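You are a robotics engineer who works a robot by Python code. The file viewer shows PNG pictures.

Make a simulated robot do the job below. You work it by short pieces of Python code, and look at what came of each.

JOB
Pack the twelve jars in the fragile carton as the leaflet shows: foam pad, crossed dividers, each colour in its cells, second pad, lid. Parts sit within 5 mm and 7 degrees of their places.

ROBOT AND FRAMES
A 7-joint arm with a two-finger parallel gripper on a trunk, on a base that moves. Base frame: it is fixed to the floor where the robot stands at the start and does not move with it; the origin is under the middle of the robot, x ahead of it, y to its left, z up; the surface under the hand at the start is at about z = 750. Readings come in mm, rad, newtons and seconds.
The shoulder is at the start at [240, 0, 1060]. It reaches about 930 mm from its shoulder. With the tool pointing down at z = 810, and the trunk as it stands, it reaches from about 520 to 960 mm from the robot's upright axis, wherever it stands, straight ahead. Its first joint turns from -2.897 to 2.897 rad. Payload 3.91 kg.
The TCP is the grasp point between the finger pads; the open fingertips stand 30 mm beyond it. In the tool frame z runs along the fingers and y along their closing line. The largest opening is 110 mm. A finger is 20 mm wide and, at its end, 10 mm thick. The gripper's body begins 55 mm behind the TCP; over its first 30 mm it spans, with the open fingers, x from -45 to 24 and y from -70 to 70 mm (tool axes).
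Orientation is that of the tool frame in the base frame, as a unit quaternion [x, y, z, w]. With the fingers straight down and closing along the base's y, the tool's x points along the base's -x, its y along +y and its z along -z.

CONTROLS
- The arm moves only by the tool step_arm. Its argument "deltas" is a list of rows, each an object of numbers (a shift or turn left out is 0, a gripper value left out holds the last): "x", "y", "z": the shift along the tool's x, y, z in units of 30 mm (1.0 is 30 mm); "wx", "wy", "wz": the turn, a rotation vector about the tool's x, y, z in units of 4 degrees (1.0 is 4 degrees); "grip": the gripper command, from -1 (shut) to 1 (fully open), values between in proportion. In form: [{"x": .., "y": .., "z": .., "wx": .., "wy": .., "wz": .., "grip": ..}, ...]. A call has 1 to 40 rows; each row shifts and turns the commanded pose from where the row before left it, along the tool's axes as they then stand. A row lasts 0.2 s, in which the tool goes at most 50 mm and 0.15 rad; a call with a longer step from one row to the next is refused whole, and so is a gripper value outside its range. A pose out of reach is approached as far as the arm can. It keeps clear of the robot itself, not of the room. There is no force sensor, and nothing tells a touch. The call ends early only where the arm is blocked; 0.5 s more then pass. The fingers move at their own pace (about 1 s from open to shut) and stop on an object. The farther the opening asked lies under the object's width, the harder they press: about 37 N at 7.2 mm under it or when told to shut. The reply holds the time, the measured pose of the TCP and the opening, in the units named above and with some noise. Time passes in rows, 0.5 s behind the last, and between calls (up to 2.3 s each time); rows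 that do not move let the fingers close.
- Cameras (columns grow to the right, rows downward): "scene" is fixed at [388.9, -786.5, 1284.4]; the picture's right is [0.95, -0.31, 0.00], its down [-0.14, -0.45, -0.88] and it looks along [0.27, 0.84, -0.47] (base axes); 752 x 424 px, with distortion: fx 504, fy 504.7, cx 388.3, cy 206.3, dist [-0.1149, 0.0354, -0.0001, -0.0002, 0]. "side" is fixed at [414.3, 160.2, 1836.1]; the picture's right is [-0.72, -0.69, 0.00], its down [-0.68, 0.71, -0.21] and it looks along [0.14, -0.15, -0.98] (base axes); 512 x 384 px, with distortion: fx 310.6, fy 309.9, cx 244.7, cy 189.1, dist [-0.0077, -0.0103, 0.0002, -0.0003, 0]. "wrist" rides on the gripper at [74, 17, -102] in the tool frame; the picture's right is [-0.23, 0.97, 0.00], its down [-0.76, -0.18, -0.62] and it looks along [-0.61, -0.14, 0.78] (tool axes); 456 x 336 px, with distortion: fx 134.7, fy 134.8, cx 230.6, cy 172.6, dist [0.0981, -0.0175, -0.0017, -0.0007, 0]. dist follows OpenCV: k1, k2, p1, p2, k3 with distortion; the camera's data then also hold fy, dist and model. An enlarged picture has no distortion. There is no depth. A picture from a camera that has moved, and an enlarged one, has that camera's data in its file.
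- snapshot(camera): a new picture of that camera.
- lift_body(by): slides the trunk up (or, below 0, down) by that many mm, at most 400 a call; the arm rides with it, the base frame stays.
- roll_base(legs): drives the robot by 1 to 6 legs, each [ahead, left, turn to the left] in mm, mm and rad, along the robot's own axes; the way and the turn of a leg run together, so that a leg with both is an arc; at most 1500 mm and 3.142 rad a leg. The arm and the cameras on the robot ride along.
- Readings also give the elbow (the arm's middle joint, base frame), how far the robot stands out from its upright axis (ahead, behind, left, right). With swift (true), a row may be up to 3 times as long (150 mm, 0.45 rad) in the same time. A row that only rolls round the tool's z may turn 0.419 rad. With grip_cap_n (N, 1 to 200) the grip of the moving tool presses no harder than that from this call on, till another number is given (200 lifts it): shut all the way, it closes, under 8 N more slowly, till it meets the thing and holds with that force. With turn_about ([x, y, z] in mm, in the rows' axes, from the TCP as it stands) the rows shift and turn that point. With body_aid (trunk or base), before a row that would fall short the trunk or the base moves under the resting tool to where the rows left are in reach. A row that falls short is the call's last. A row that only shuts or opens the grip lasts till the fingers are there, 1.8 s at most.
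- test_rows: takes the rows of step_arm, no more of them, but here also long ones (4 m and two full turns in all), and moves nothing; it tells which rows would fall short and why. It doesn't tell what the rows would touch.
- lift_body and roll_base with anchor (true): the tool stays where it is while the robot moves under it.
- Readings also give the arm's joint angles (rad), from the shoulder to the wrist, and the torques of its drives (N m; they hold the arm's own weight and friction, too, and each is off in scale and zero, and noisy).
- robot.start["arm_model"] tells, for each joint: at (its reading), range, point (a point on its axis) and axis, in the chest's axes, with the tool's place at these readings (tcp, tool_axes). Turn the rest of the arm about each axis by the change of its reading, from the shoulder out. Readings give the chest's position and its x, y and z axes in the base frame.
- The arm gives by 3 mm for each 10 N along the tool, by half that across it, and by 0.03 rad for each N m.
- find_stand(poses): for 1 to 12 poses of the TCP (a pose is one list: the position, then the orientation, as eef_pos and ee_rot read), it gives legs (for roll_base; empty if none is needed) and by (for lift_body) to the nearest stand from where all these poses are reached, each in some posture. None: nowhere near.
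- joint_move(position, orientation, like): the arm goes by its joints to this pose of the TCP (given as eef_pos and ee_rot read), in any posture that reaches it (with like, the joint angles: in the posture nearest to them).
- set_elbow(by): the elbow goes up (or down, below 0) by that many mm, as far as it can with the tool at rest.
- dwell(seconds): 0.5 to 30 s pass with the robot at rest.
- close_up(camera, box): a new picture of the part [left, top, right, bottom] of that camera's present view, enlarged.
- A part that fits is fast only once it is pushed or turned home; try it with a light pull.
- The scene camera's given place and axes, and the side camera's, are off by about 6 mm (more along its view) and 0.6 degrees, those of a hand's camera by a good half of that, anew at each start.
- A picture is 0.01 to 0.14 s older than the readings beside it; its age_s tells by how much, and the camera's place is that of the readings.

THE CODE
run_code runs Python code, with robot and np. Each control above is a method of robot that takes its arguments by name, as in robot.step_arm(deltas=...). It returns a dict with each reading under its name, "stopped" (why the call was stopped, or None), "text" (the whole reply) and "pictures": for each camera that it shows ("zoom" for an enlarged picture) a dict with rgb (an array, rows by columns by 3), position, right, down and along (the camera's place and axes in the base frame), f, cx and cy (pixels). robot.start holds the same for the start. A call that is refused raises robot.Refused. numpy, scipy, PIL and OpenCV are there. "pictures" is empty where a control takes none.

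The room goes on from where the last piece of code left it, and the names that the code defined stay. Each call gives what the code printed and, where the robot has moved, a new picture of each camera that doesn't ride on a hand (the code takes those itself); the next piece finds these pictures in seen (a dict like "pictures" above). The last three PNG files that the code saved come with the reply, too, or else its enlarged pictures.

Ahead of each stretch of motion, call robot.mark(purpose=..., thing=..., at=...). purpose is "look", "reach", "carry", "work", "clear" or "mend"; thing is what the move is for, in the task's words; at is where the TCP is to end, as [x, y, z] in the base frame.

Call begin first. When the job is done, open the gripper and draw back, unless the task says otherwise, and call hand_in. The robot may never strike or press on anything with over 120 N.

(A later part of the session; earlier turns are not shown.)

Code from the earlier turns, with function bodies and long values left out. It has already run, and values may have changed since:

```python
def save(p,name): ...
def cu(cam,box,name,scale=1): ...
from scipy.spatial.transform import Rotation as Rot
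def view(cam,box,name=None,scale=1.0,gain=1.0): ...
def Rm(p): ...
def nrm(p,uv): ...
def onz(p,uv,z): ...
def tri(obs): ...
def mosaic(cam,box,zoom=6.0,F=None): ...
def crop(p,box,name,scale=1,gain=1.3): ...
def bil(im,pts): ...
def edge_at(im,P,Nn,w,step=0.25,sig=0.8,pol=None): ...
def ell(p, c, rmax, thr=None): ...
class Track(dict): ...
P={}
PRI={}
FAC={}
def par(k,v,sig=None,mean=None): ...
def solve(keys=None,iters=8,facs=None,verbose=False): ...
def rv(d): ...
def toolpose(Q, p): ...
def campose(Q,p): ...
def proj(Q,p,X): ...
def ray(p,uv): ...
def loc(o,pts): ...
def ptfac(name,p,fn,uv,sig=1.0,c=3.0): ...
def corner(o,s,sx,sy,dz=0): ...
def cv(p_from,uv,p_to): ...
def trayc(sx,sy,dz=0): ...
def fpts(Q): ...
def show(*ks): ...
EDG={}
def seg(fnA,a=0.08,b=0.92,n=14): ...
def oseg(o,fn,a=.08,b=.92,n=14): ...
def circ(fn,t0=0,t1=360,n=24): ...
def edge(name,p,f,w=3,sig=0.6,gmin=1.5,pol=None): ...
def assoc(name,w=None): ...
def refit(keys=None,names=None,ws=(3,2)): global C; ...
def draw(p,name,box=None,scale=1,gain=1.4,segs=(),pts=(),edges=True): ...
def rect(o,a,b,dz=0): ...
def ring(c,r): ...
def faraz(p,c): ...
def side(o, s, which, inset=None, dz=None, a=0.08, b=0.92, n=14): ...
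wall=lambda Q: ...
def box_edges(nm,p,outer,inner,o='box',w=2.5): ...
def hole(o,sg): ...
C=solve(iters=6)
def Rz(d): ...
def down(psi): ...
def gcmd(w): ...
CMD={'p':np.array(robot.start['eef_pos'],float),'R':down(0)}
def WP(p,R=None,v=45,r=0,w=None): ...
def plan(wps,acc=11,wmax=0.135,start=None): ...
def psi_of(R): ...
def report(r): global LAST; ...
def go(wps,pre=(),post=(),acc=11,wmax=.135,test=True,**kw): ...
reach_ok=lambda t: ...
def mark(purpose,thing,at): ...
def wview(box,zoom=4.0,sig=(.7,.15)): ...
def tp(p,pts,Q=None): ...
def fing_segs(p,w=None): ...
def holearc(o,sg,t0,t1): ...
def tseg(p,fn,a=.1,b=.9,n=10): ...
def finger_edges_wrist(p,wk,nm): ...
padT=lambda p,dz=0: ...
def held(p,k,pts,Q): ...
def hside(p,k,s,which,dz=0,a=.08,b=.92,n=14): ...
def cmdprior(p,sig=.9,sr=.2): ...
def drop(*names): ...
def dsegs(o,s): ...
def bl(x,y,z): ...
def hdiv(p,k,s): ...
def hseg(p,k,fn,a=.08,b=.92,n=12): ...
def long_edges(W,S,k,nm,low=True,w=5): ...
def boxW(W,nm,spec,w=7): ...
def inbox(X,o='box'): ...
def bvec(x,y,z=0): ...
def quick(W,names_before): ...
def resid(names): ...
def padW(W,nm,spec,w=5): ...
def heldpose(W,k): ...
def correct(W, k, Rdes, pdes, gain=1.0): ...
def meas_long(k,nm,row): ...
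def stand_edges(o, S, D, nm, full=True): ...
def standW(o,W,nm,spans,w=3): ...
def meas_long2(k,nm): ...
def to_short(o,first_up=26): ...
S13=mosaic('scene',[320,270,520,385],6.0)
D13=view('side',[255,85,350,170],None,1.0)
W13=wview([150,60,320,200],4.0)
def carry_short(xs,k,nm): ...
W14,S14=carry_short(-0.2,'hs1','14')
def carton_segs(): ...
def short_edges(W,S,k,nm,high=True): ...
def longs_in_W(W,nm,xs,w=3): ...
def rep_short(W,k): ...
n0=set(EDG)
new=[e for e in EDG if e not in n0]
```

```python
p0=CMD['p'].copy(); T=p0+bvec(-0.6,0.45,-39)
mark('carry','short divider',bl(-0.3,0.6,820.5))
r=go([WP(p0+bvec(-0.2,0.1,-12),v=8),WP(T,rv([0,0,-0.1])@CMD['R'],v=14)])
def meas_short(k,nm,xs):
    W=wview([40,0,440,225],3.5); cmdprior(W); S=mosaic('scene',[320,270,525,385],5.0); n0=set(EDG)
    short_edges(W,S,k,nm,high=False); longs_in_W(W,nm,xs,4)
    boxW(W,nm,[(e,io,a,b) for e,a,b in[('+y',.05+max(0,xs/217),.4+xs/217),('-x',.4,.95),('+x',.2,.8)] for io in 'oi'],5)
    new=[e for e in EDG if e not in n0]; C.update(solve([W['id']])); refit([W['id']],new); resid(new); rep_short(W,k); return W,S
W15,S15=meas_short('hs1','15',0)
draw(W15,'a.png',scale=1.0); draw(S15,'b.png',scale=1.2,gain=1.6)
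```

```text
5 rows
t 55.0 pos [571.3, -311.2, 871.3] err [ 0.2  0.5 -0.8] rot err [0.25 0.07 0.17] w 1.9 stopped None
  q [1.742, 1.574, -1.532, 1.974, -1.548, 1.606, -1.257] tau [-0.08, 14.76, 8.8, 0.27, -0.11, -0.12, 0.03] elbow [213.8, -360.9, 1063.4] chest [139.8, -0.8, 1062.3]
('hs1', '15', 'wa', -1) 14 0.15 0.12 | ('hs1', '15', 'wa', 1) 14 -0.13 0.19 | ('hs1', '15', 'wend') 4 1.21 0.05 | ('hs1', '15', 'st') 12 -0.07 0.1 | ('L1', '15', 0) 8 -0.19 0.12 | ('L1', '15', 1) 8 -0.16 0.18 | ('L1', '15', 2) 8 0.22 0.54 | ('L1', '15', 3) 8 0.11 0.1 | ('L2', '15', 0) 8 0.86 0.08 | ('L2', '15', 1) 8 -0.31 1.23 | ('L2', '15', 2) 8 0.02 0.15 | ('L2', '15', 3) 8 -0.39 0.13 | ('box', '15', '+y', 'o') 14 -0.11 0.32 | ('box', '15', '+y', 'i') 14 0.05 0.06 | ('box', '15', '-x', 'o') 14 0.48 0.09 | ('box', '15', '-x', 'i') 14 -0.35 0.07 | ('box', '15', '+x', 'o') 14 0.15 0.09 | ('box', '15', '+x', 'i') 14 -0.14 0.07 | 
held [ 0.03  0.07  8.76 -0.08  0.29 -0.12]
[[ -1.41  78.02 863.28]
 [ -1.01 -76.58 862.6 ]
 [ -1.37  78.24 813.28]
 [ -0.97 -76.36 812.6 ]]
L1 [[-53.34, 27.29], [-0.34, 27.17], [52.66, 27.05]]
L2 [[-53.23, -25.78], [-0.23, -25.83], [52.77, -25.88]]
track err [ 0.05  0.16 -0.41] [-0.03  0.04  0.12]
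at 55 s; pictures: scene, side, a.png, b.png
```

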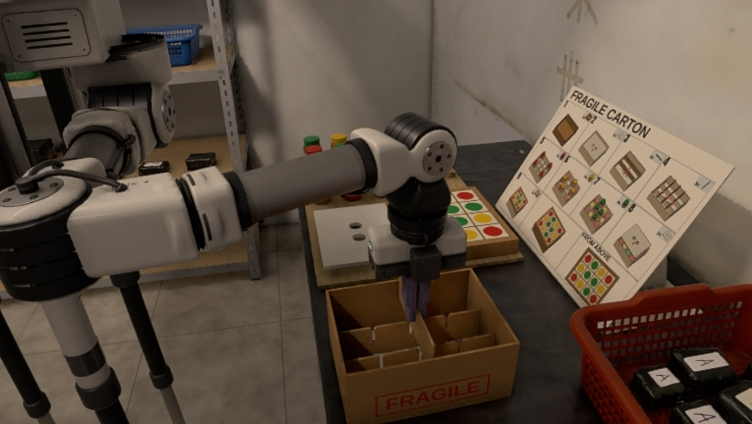

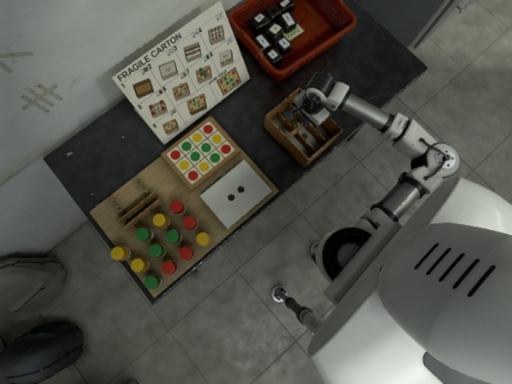

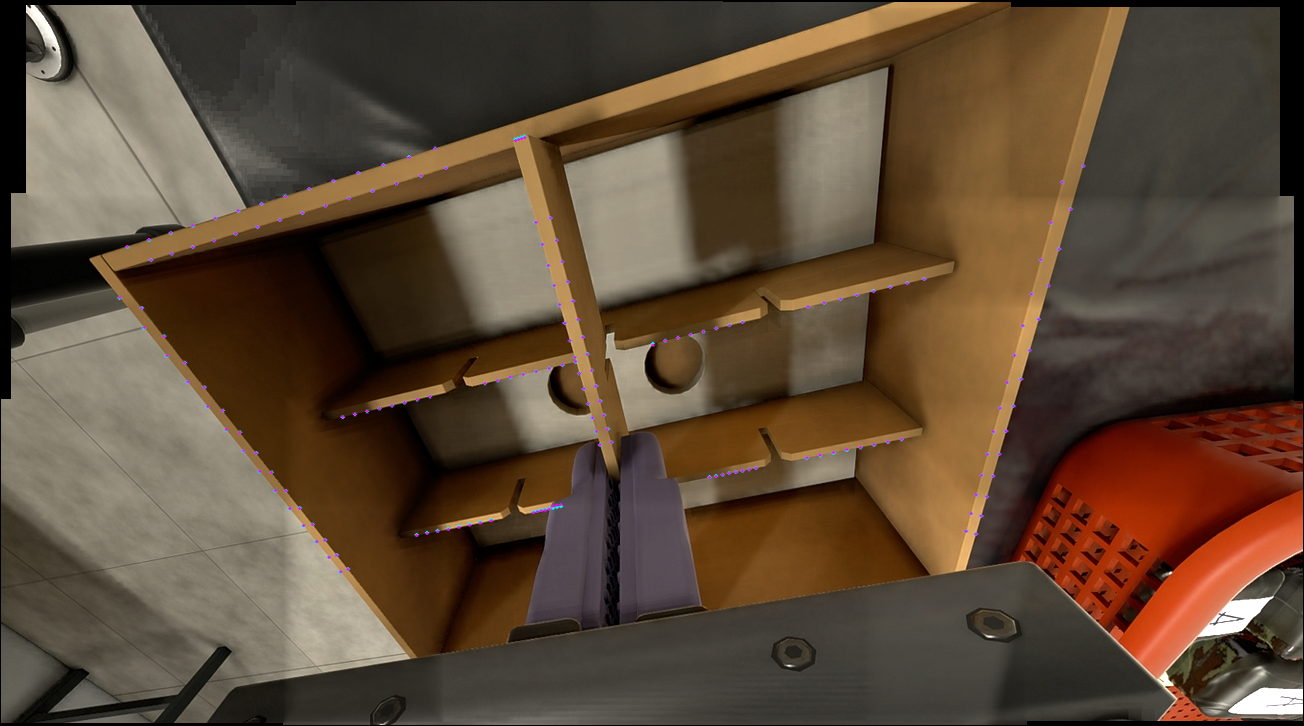

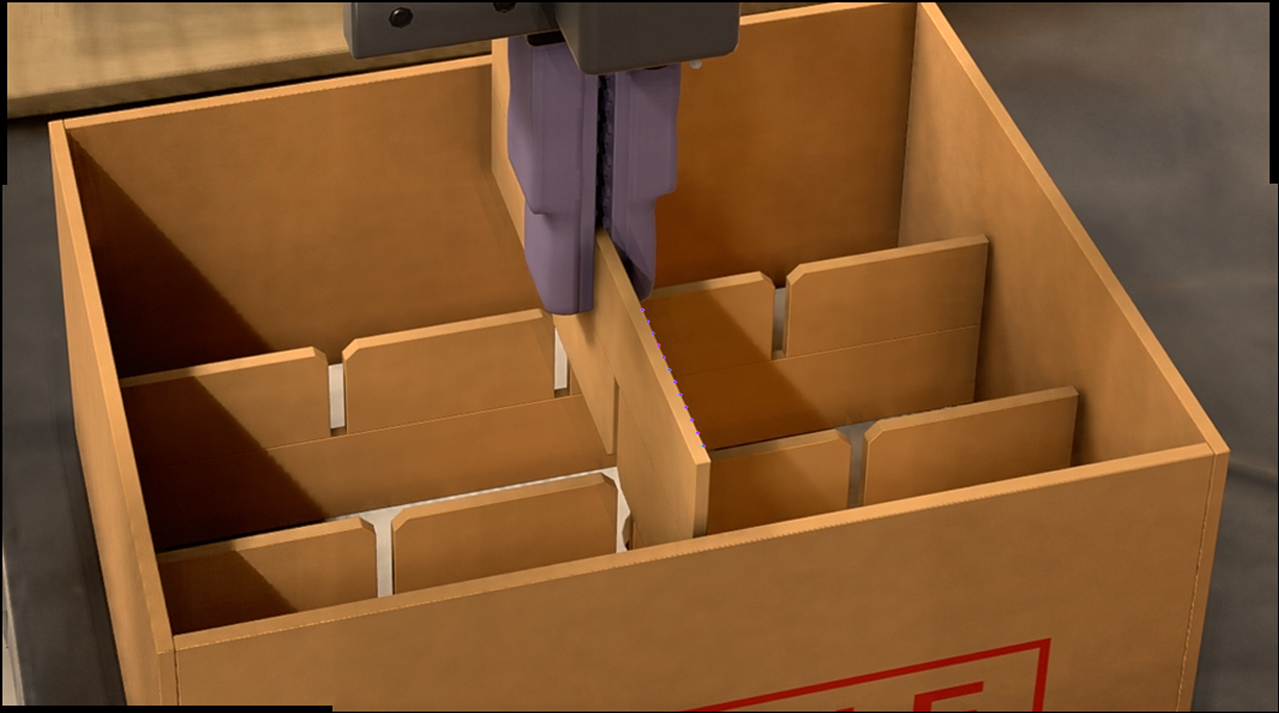

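```python
drop(('L2','15',1),('hs1','15','wend'))
p0=CMD['p'].copy(); T=p0+bvec(0.8,-0.3,-52.0)
mark('work','short divider',T)
r=go([WP(p0+bvec(0.8,-0.3,-8),v=6),WP(T,v=8)])
W16=wview([40,0,440,225],3.5); cmdprior(W16); S16=mosaic('scene',[320,270,525,385],5.0)
print(inbox(held(W16,'hs1',[[77.3,0,0],[-77.3,0,0]],P)))
draw(W16,'a.png',segs=hdiv(W16,'hs1','dsS')[:1]+carton_segs(),scale=1.0); draw(S16,'b.png',scale=1.2,gain=1.6)
```

```text
8 rows
t 56.8 pos [573.2, -311.6, 821.5] err [1.3 0.5 1.4] rot err [0.01 0.16 0.33] w 1.9 stopped None
  q [1.738, 1.518, -1.627, 1.967, -1.641, 1.541, -1.257] tau [-0.34, 14.8, 7.51, 0.44, -0.11, -0.14, 0.01] elbow [215.6, -359.2, 1038.6] chest [139.8, -0.8, 1062.4]
[[ -0.0241  78.1058 813.2889]
 [ -0.1498 -76.4936 812.8825]]
at 57 s; pictures: scene, side, a.png, b.png
```

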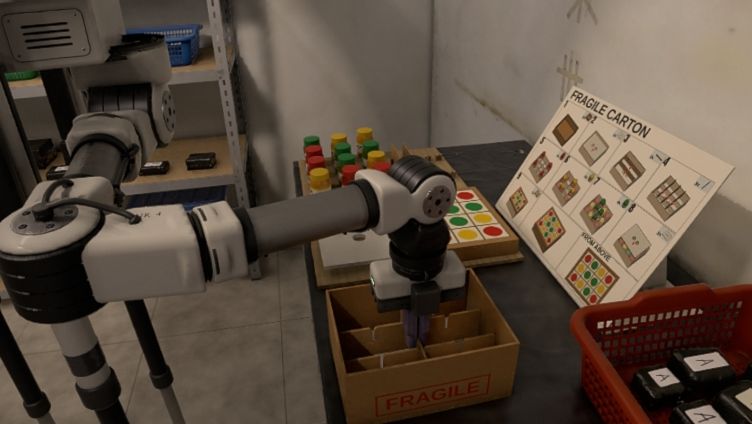

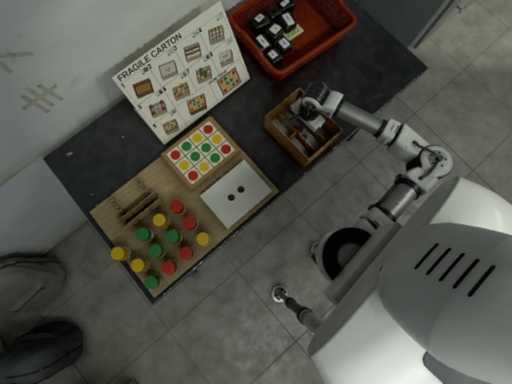

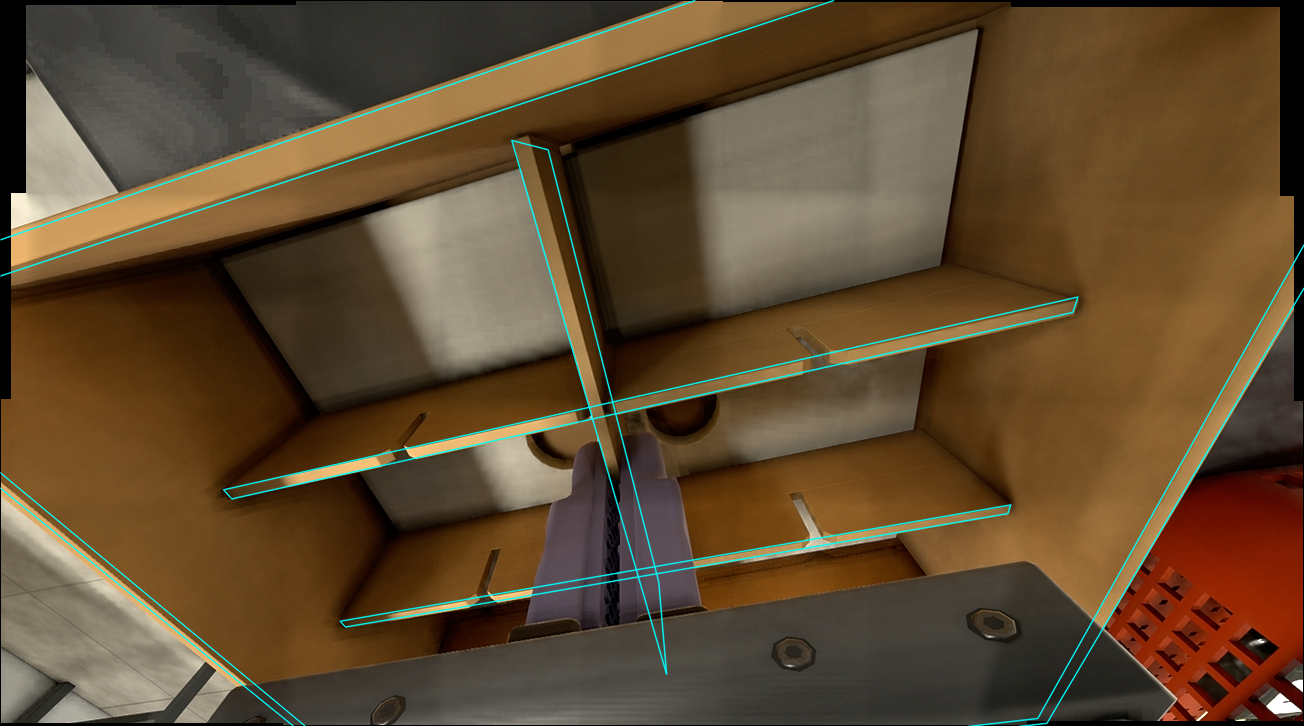

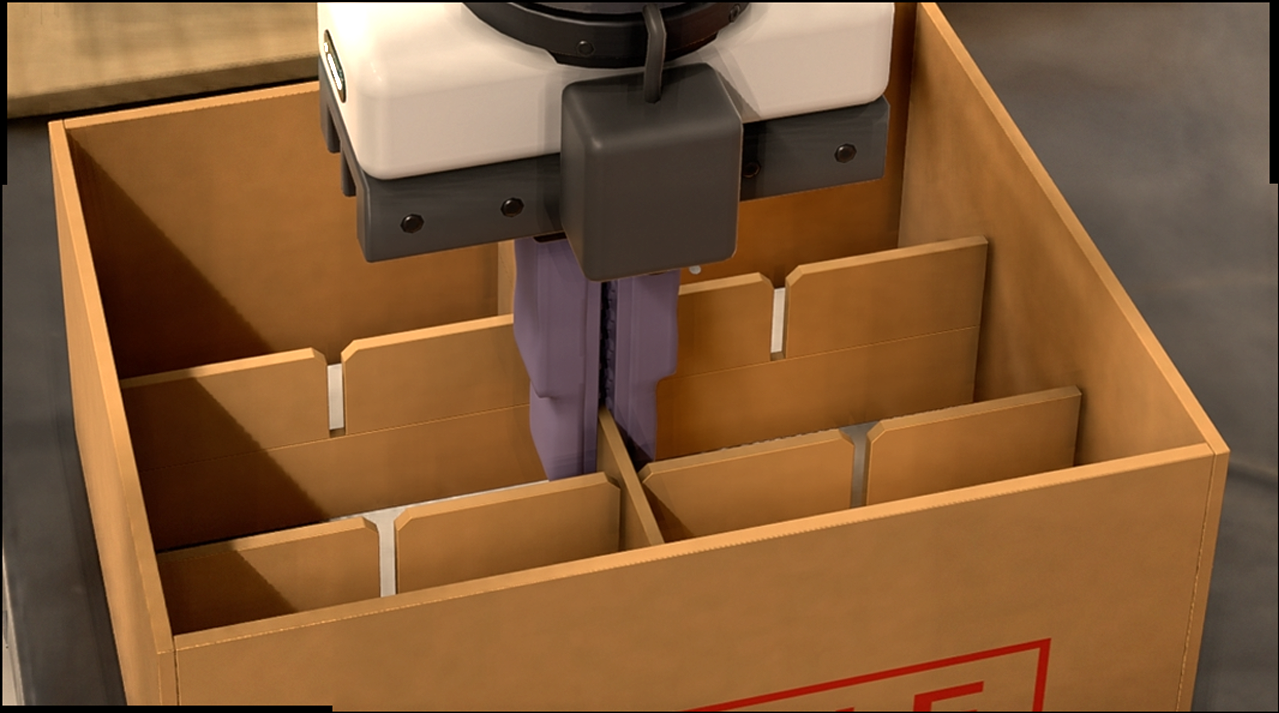

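```python
def meas_seated(W,S,k,nm,xs):
    n0=set(EDG); k2=k+nm; par(k2,P[k].copy(),[.5,.1,1.5,.15,.5,.15])
    short_edges(W,None,k2,nm); edge((k2,nm,'st'),S,hseg(W,k2,lambda Q:[[-28,1.47,0],[-50,1.47,0]]),w=4)
    boxW(W,nm,[('+y','o',.36+xs/217,.58+xs/217),('+y','i',.36+xs/217,.58+xs/217)],9)
    padW(W,nm,[('-x',.55,.9)] if xs<=0 else [('-x',.82,.98)],5); padW(W,nm,[('+y',.03,.25)],5)
    longs_in_W(W,nm,xs,4); drop(*[e for e in EDG if e not in n0 and e[0]=='L2'])
    new=[e for e in EDG if e not in n0]; C.update(solve([W['id']])); refit([W['id'],k2],new); resid(new); rep_short(W,k2)
meas_seated(W16,S16,'hs1','16',0)
w=view('wrist',[190,105,266,161],'a.png',2.6,1.6); crop(S16,[440,320,640,470],'b.png',6,1.6)
```

```text
('hs116', '16', 'wa', -1) 14 -0.19 0.53 | ('hs116', '16', 'wa', 1) 14 -0.03 0.12 | ('hs116', '16', 'wend') 4 -0.0 0.1 | ('hs116', '16', 'st') 11 0.07 0.06 | ('box', '16', '+y', 'o') 14 0.22 0.08 | ('box', '16', '+y', 'i') 14 -0.25 0.14 | ('pad1', '16', '-x') 14 -0.17 0.73 | ('pad1', '16', '+y') 14 0.13 0.07 | ('L1', '16', 0) 8 -0.08 0.14 | ('L1', '16', 1) 8 0.02 0.13 | ('L1', '16', 2) 8 0.13 0.05 | ('L1', '16', 3) 8 0.19 0.05 | 
held [ 0.06 -0.04  9.85 -0.08  0.54 -0.06]
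[[  0.78  77.94 810.99]
 [  0.95 -76.66 810.33]
 [  0.78  78.16 760.99]
 [  0.94 -76.44 760.33]]
L1 [[-53.34, 27.29], [-0.34, 27.17], [52.66, 27.05]]
L2 [[-53.23, -25.78], [-0.23, -25.83], [52.77, -25.88]]
track err [1.45 0.28 0.4 ] [-0.28  0.11  0.09]
at 57 s; pictures: a.png, b.png
```

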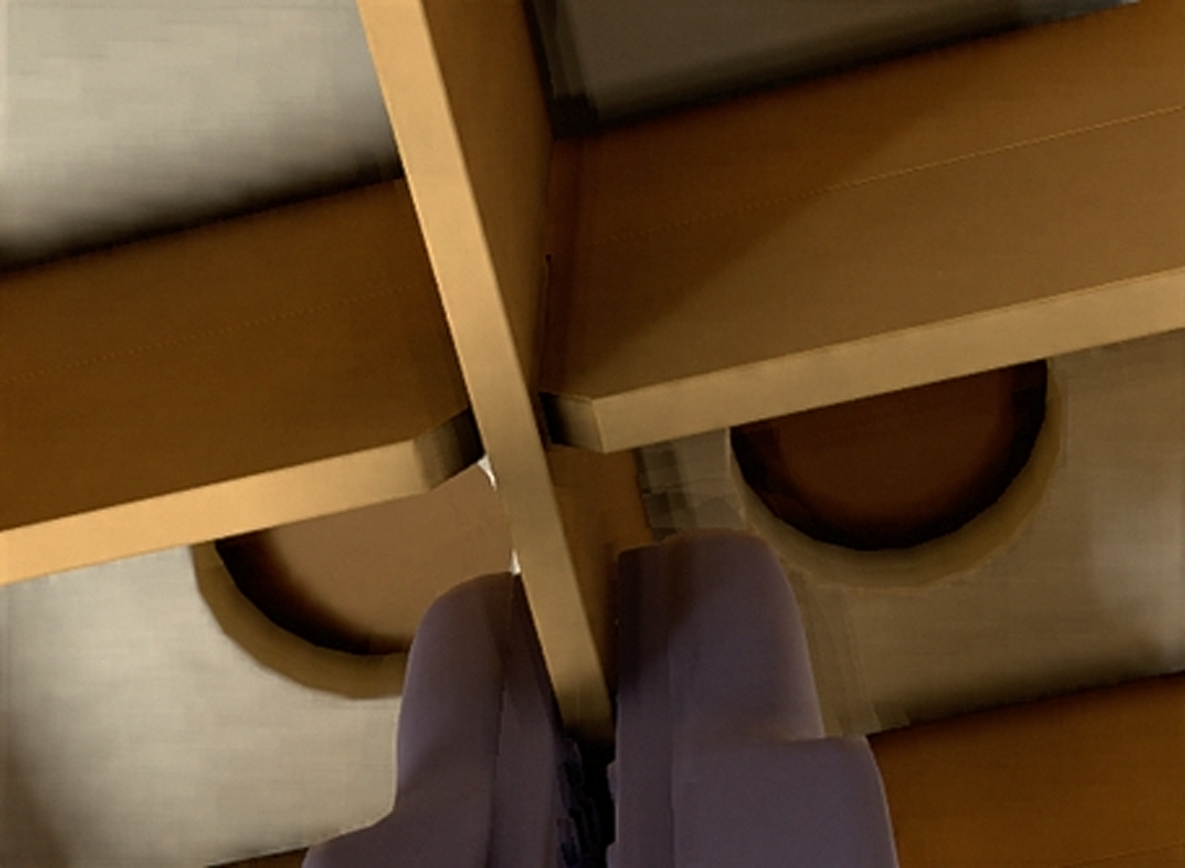

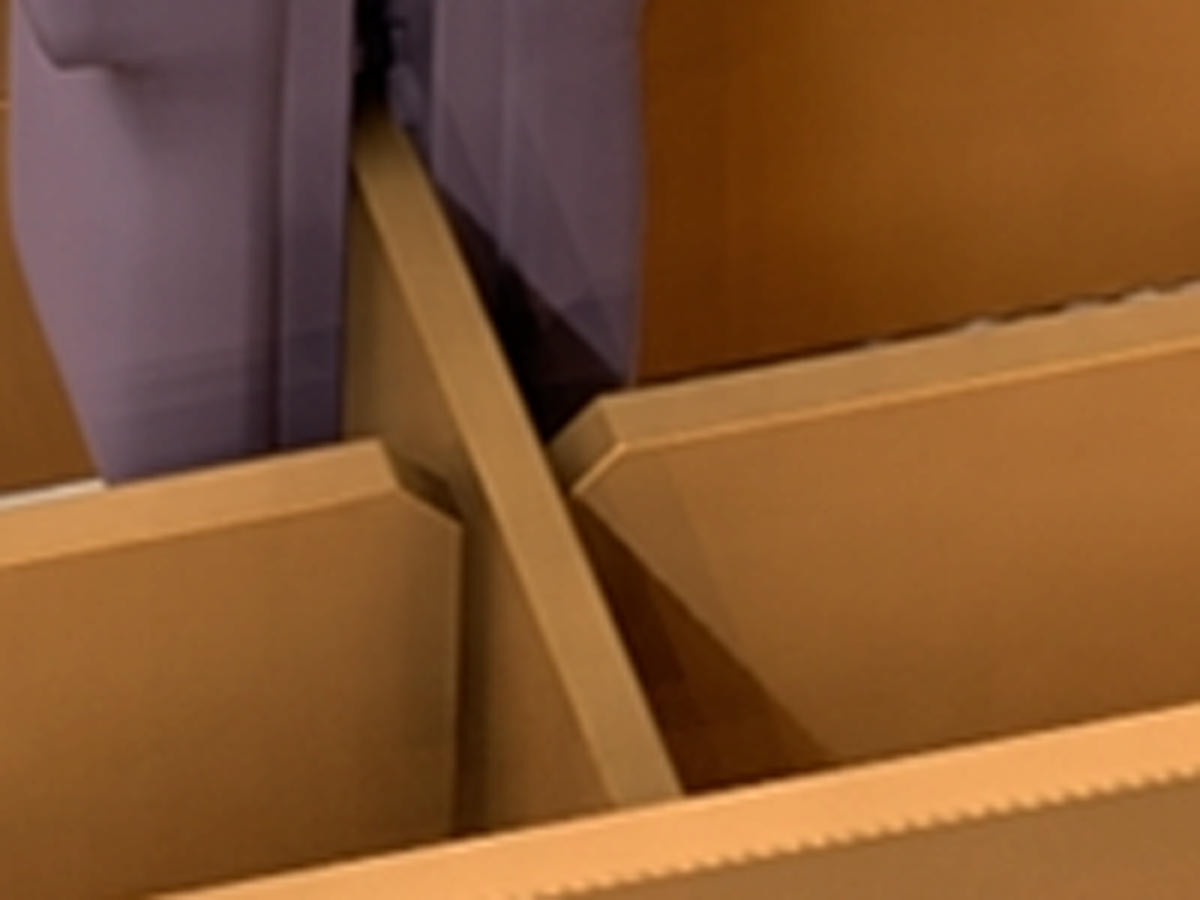

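```python
p0=CMD['p'].copy(); mark('work','short divider',p0-[0,0,1.5])
r=go([WP(p0+bvec(-0.5,0,-1.8),v=2)],post=[{},{'grip':gcmd(12)}])
mark('clear','short divider',p0+[0,0,80])
r=to_short('d1')
S17=mosaic('scene',[320,270,520,385],6.0); D17=view('side',[255,85,350,170],None,1.0)
draw(S17,'a.png',scale=1.0,gain=1.6); draw(D17,'b.png',segs=[rect(P[o],3,208) for o in('L1','L2')],scale=2.2)
```

```text
3 rows
t 57.9 pos [571.3, -311.0, 817.5] err [-0.1  1.  -0.8] rot err [0.08 0.08 0.33] w 11.9 stopped None
  q [1.742, 1.515, -1.634, 1.97, -1.646, 1.536, -1.257] tau [-0.24, 15.07, 8.8, 0.85, -0.04, -0.02, -0.02] elbow [213.2, -359.3, 1039.9] chest [139.7, -0.8, 1062.3]
25 rows
t 63.3 pos [789.7, 290.1, 820.8] err [0.7 0.  2.5] rot err [0.25 0.07 0.08] w 20.0 stopped None
  q [0.147, 1.583, -1.677, 1.267, -1.524, 1.47, -0.353] tau [-0.15, 19.79, 8.15, -0.1, -0.13, -0.16, 0.04] elbow [602.2, -16.9, 1059.0] chest [139.5, 0.1, 1057.7]
at 63 s; pictures: scene, side, a.png, b.png
```

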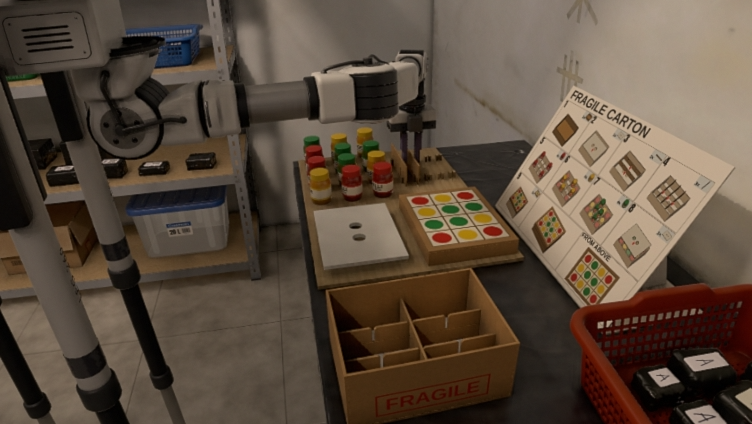

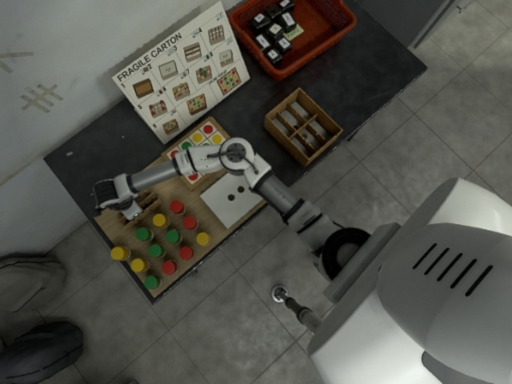

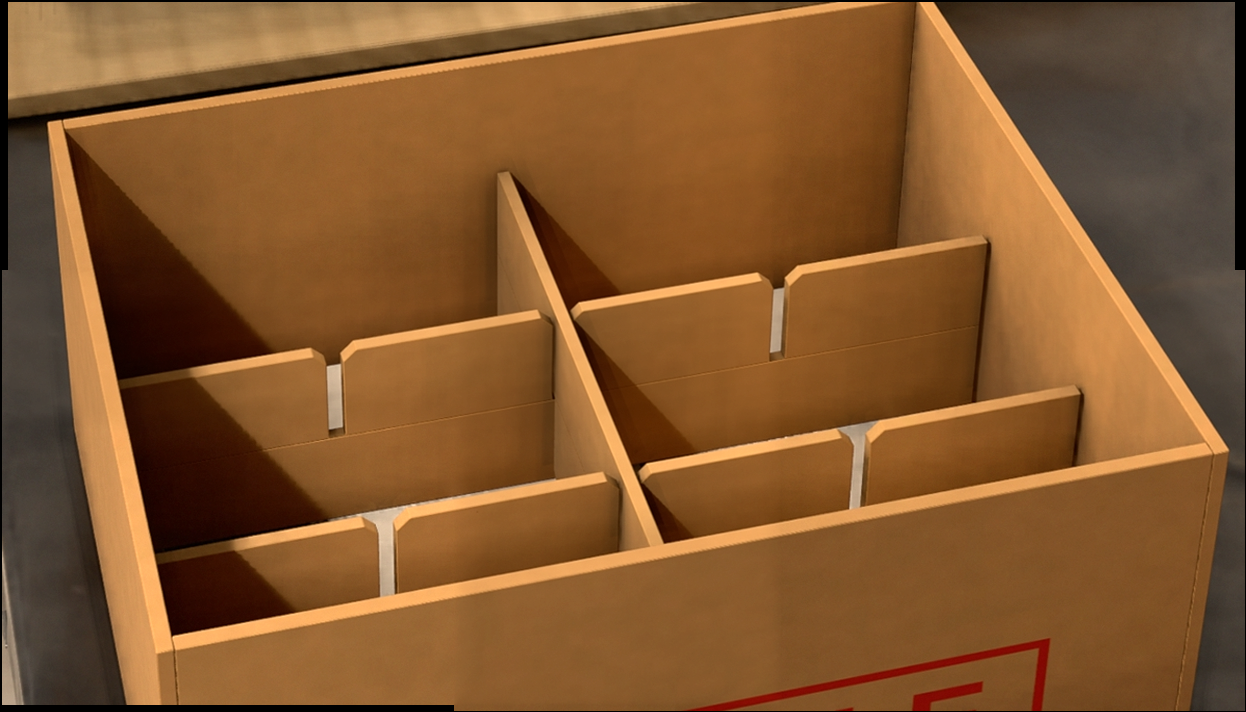

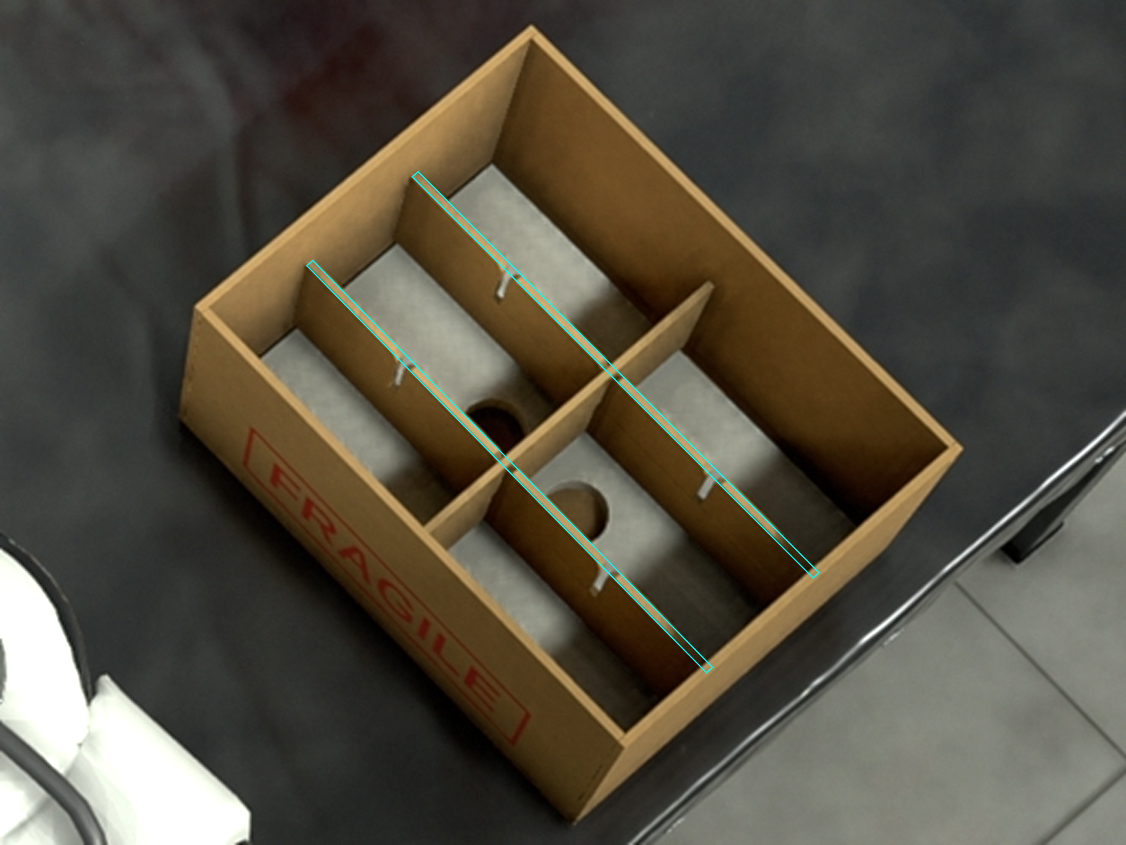

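```python
drop(*[k for k in EDG if k[0] in('L1','L2')])
P['L2'][:2]+=bvec(0.4,0)[:2]; P['L1'][:2]+=bvec(-0.15,0)[:2]
def fit_high(W,S,k,nm,xs):
    n0=set(EDG); short_edges(W,S,k,nm)
    boxW(W,nm,[(e,'o',a,b) for e,a,b in[('+y',.05+max(0,xs/217),.42+xs/217),('-x',.1,.95),('+x',.15,.9),('-y',*((.65+xs/217,.97) if xs<=0 else (.1,.55)))]],5)
    C.update(solve([W['id'],k]))
    boxW(W,nm,[(e,'i',a,b) for e,a,b in[('+y',.05+max(0,xs/217),.42+xs/217),('-x',.1,.95),('+x',.15,.9),('-y',*((.65+xs/217,.97) if xs<=0 else (.1,.55)))]],2)
    new=[e for e in EDG if e not in n0]; refit([W['id'],k],new); resid(new); rep_short(W,k)
W18,S18=carry_short(53,'hs2','18'); fit_high(W18,S18,'hs2','18',53)
draw(W18,'a.png',scale=1.0); draw(S18,'b.png',scale=1.1,gain=1.6)
```

```text
1 rows
t 64.7 pos [789.8, 290.1, 820.7] err [0.8 0.  2.4] rot err [0.17 0.15 0.08] w 1.9 stopped None
  q [0.145, 1.583, -1.676, 1.265, -1.522, 1.47, -0.354] tau [0.22, 20.45, 8.37, -1.51, -0.59, -0.24, -0.06] elbow [599.7, -19.6, 1057.2] chest [139.4, 0.1, 1057.7]
23 rows
t 69.6 pos [625.7, -316.9, 913.1] err [ 1.  -0.3  2. ] rot err [-0.25 -0.07  0.24] w 2.1 stopped None
  q [1.59, 1.625, -1.461, 1.805, -1.496, 1.665, -1.269] tau [0.33, 15.8, 8.63, -0.13, -0.13, -0.14, -0.01] elbow [263.7, -359.6, 1081.9] chest [139.5, 0.1, 1058.1]
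('hs2', '18', 'wa', -1) 14 0.15 0.14 | ('hs2', '18', 'wa', 1) 14 -0.14 0.14 | ('hs2', '18', 'wend') 4 0.04 0.03 | ('hs2', '18', 'st') 12 0.16 0.16 | ('hs2', '18', 'sv') 12 -0.13 0.4 | ('hs2', '18', 'sb') 12 0.07 0.22 | ('hs2', '18', 'se') 4 -0.1 0.02 | ('hs2', '18', 'sf') 12 0.04 0.12 | ('box', '18', '+y', 'o') 14 0.08 0.3 | ('box', '18', '-x', 'o') 14 0.2 0.07 | ('box', '18', '+x', 'o') 14 0.02 0.06 | ('box', '18', '-y', 'o') 11 -0.13 0.85 | ('box', '18', '+y', 'i') 14 -0.01 0.04 | ('box', '18', '-x', 'i') 14 -0.34 0.1 | ('box', '18', '+x', 'i') 14 0.02 0.12 | ('box', '18', '-y', 'i') 11 -0.07 0.07 | 
held [ 0.08  0.04 10.44 -0.11  0.22 -0.09]
[[ 53.13  77.76 902.28]
 [ 53.57 -76.83 902.82]
 [ 53.25  77.59 852.28]
 [ 53.68 -77.01 852.82]]
L1 [[-53.49, 27.29], [-0.49, 27.17], [52.51, 27.05]]
L2 [[-52.83, -25.78], [0.17, -25.83], [53.17, -25.88]]
track err [0.83 0.19 1.87] [-0.43  0.01  0.07]
at 70 s; pictures: scene, side, a.png, b.png
```

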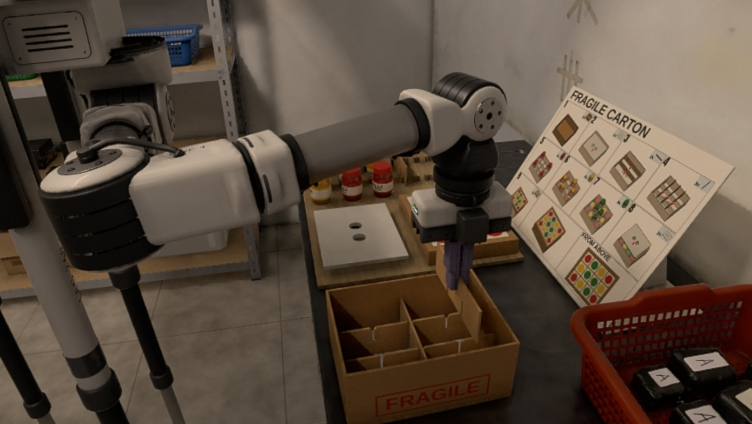

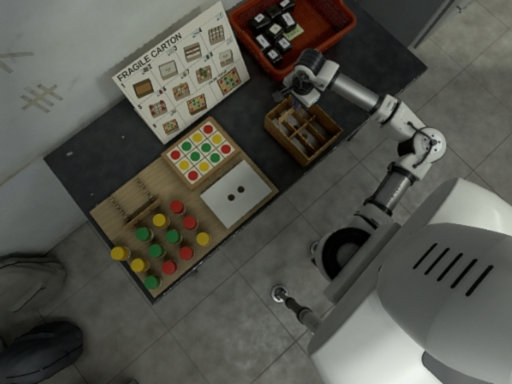

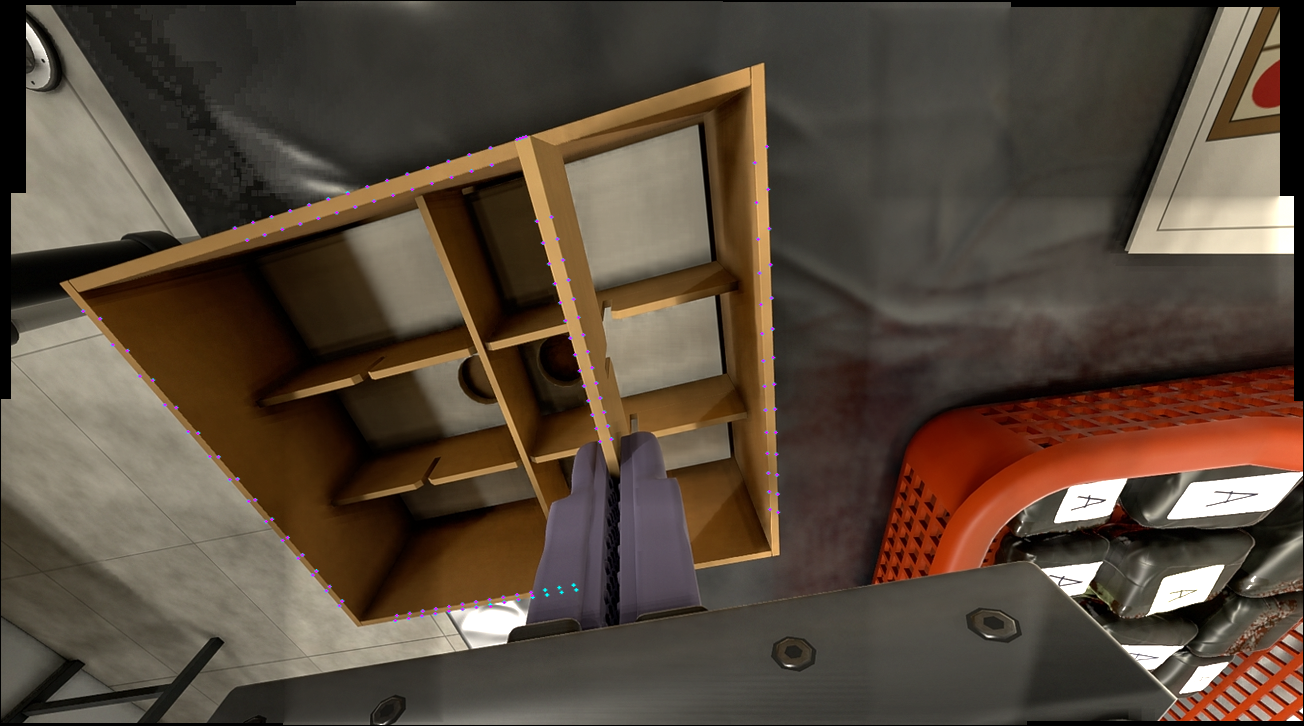

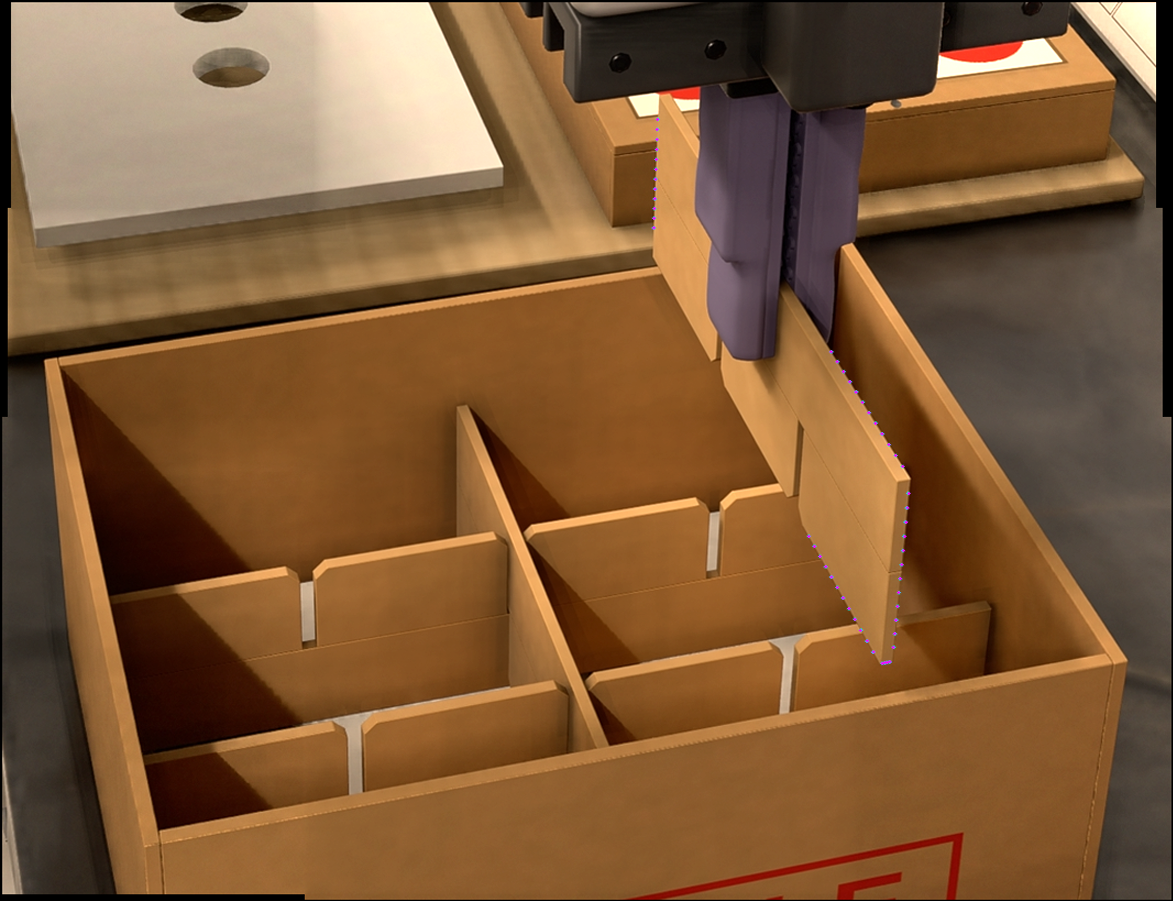

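```python
p0=CMD['p'].copy(); T=p0+bvec(-0.1,0.15,-91.3)
mark('work','short divider',T)
r=go([WP(p0+bvec(0,0,-12),v=8),WP(p0+bvec(-0.1,0.15,-36),rv([0.15,0,0.05])@CMD['R'],v=13),WP(T,v=8)])
W19=wview([40,0,440,225],3.5); cmdprior(W19); S19=mosaic('scene',[320,270,525,385],5.0)
print(inbox(held(W19,'hs2',[[77.3,0,0],[-77.3,0,0]],P)))
draw(W19,'a.png',scale=1.0); draw(S19,'b.png',scale=1.2,gain=1.6)
```

```text
12 rows
t 72.3 pos [624.6, -316.2, 824.0] err [-0.   0.2  4.2] rot err [ 0.25 -0.1   0.03] w 2.1 stopped None
  q [1.597, 1.503, -1.595, 1.813, -1.637, 1.56, -1.271] tau [-0.14, 15.15, 8.18, 0.77, -0.25, -0.21, 0.03] elbow [267.1, -359.3, 1032.4] chest [139.6, -0.0, 1057.8]
[[ 53.8511  79.4433 812.423 ]
 [ 53.8288 -75.1548 811.6574]]
at 72 s; pictures: scene, side, a.png, b.png
```

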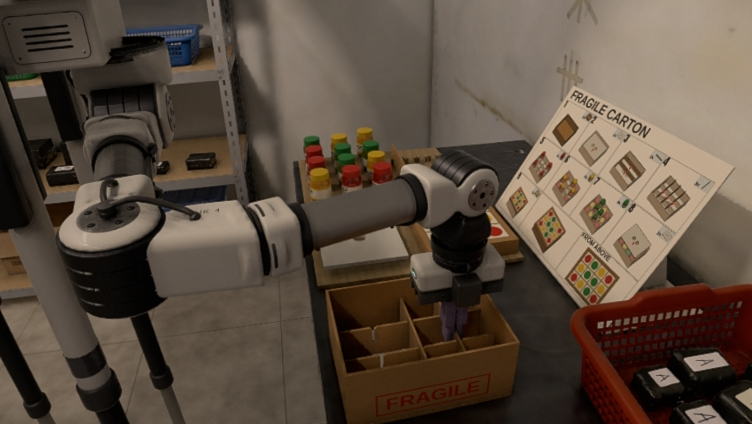

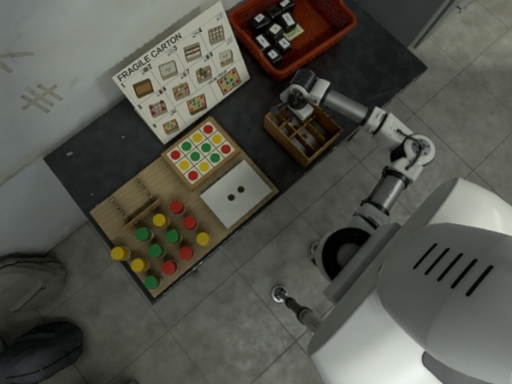

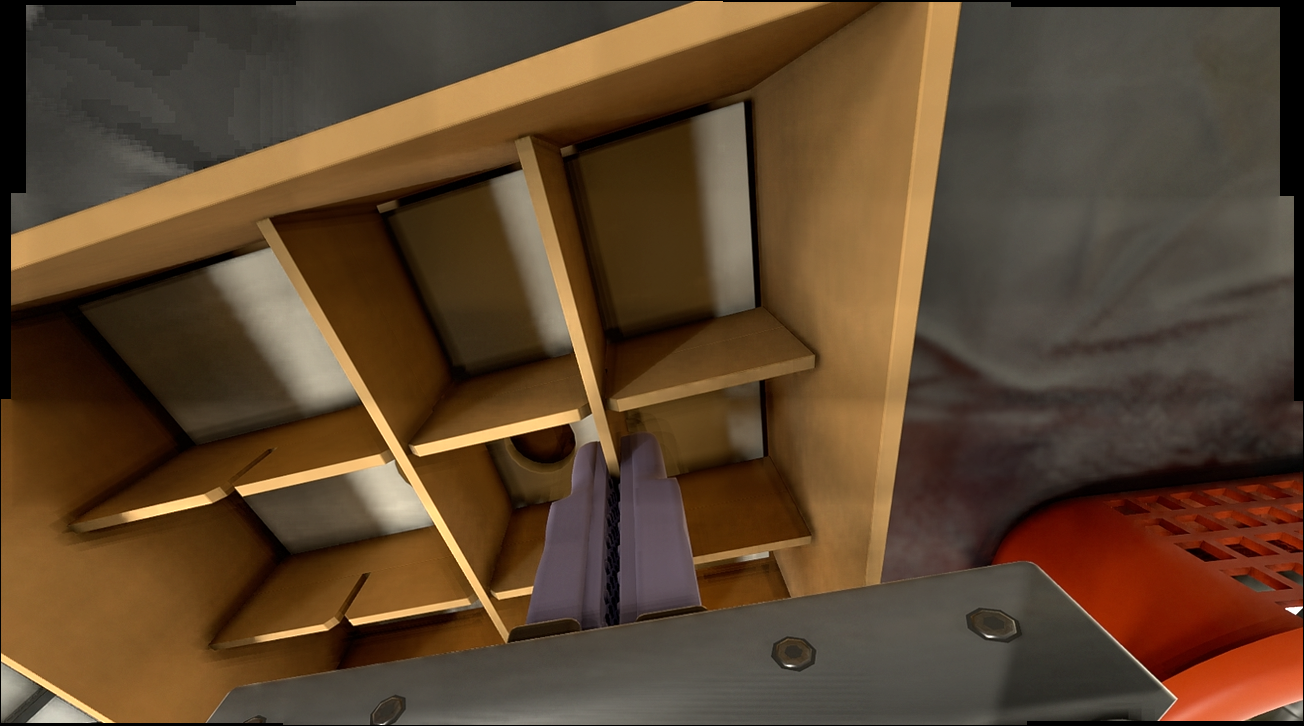

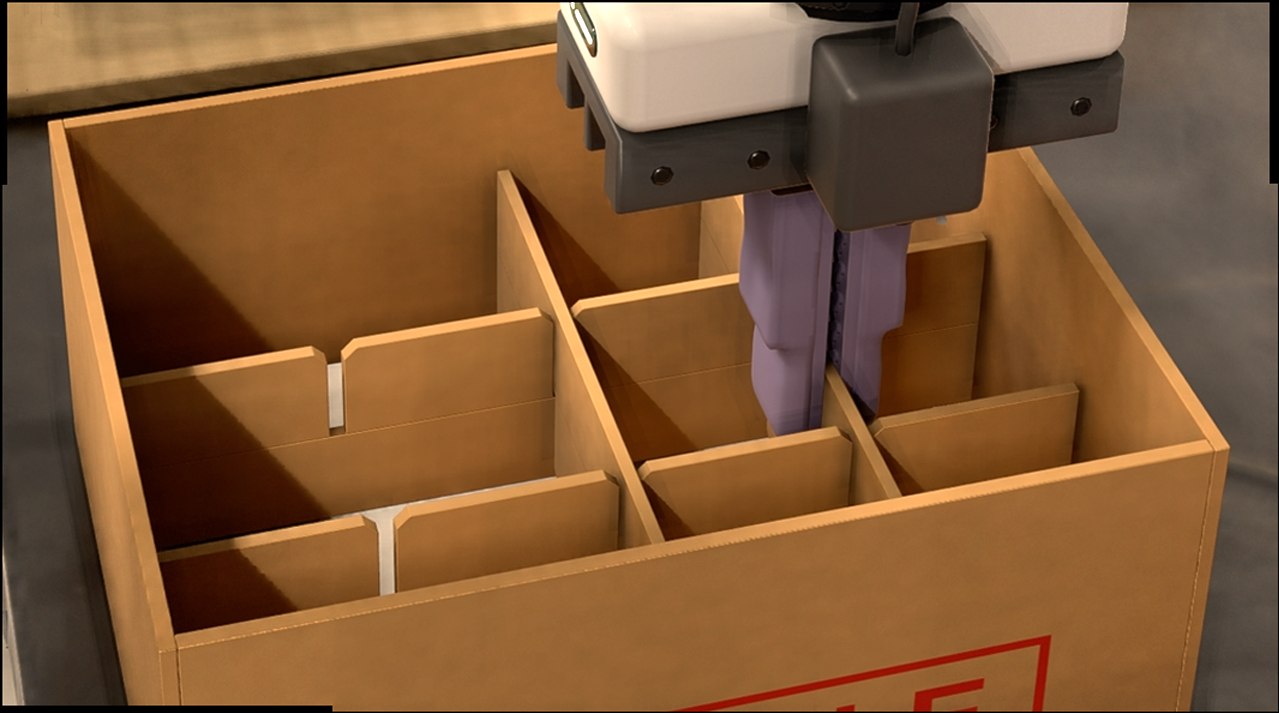

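```python
p0=CMD['p'].copy(); mark('work','short divider',p0-[0,0,1.2])
r=go([WP(p0+bvec(0,0,-1.2),v=2)],post=[{},{'grip':gcmd(12)}])
mark('clear','short divider',p0+[0,0,80])
r=to_short('d0')
import copy
P_cal=copy.deepcopy(P); FAC_cal=dict(FAC); EDG_cal=dict(EDG); FAC.clear(); EDG.clear()
for o in('box','L1','L2','pad1'): PRI[o]=(P[o].copy(),np.array([50,50,1e-3,50.]))
def remeasure_box(nm,S=None,D=None,w=5):
    drop(*[k for k in EDG if k[0]=='box'])
    old=P['box'].copy()
    for e in['+x','-x','+y','-y']:
        edge(('box',nm,e,'o'),S,side('box','boxS',e),w=w)
    edge(('box',nm,'bot'),S,side('box','boxS','-y',dz=lambda Q:Q['boxS'][2],a=.25),w=w)
    C.update(solve(['box']))
    for e in['+x','-x','+y','-y']: edge(('box',nm,e,'i'),S,side('box','boxS',e,wall),w=2)
    if D is not None:
        for e in['+x','-y','+y']: edge(('box',nm,e,'D'),D,side('box','boxS',e),w=3,sig=1.2)
    nn=[k for k in EDG if k[0]=='box']; refit(['box'],nn,ws=(2,1.5)); resid(nn); print('box',P['box'].round(2),'moved',(P['box']-old).round(2))
    drop(*nn)
S20=mosaic('scene',[320,262,530,424],5.0); D20=view('side',[255,85,350,170],None,1.0)
remeasure_box('20',S20,D20)
def remeasure_longs(S,nm):
    for o in('L1','L2'):
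        stand_edges(o,S,None,nm,full=False); drop((o,nm,'st',3),(o,nm,'ss',0),(o,nm,'ss',1))
        nn=[k for k in EDG if k[0]==o]; refit([o],nn,ws=(4,2)); resid(nn); drop(*nn); print(o,inbox(loc(P[o],[[0,-53,0],[0,0,0],[0,53,0]]))[:,:2].round(2).tolist())
remeasure_longs(S20,'20')
draw(S20,'a.png',scale=1.1,gain=1.6,segs=carton_segs()); draw(D20,'b.png',segs=carton_segs(),scale=2.2)
```

```text
3 rows
t 73.4 pos [625.8, -316.3, 820.9] err [1.2 0.1 2.3] rot err [ 0.17 -0.18  0.03] w 12.1 stopped None
  q [1.599, 1.501, -1.599, 1.815, -1.642, 1.557, -1.271] tau [-0.21, 16.28, 9.12, 0.85, -0.04, -0.09, 0.01] elbow [265.5, -359.3, 1030.5] chest [139.6, -0.0, 1057.7]
25 rows
t 78.8 pos [759.3, 292.7, 818.4] err [ 0.2 -0.6  0.1] rot err [-0.08  0.09 -0.05] w 19.9 stopped None
  q [0.182, 1.559, -1.653, 1.393, -1.567, 1.491, -0.258] tau [-0.47, 19.24, 8.75, 0.02, -0.06, -0.13, 0.02] elbow [600.2, -29.7, 1051.7] chest [141.0, -0.2, 1060.2]
('box', '20', '+x', 'o') 14 0.13 0.05 | ('box', '20', '-x', 'o') 14 -0.11 0.04 | ('box', '20', '+y', 'o') 14 -0.2 0.18 | ('box', '20', '-y', 'o') 14 -0.01 0.17 | ('box', '20', 'bot') 14 0.24 0.22 | ('box', '20', '+x', 'i') 14 -0.18 0.05 | ('box', '20', '-x', 'i') 14 0.13 0.07 | ('box', '20', '+y', 'i') 14 0.21 0.11 | ('box', '20', '-y', 'i') 14 -0.26 0.12 | ('box', '20', '+x', 'D') 14 0.33 0.03 | ('box', '20', '-y', 'D') 14 -0.02 0.06 | ('box', '20', '+y', 'D') 14 -0.04 0.05 | 
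box [ 572.72 -311.79  844.62   -4.67] moved [0.36 0.56 0.   0.2 ]
('L1', '20', 'st', 0) 8 -0.0 0.08 | ('L1', '20', 'st', 1) 8 -0.02 0.05 | ('L1', '20', 'st', 2) 8 0.02 0.04 | ('L1', '20', 'ss', -1) 6 0.0 0.05 | 
L1 [[-53.53, 27.27], [-0.53, 27.16], [52.47, 27.05]]
('L2', '20', 'st', 0) 8 -0.16 0.09 | ('L2', '20', 'st', 1) 8 0.38 0.3 | ('L2', '20', 'st', 2) 8 -0.05 0.49 | ('L2', '20', 'ss', -1) 6 -0.0 0.01 | 
L2 [[-53.67, -25.73], [-0.67, -25.84], [52.33, -25.95]]
at 79 s; pictures: scene, side, a.png, b.png
```

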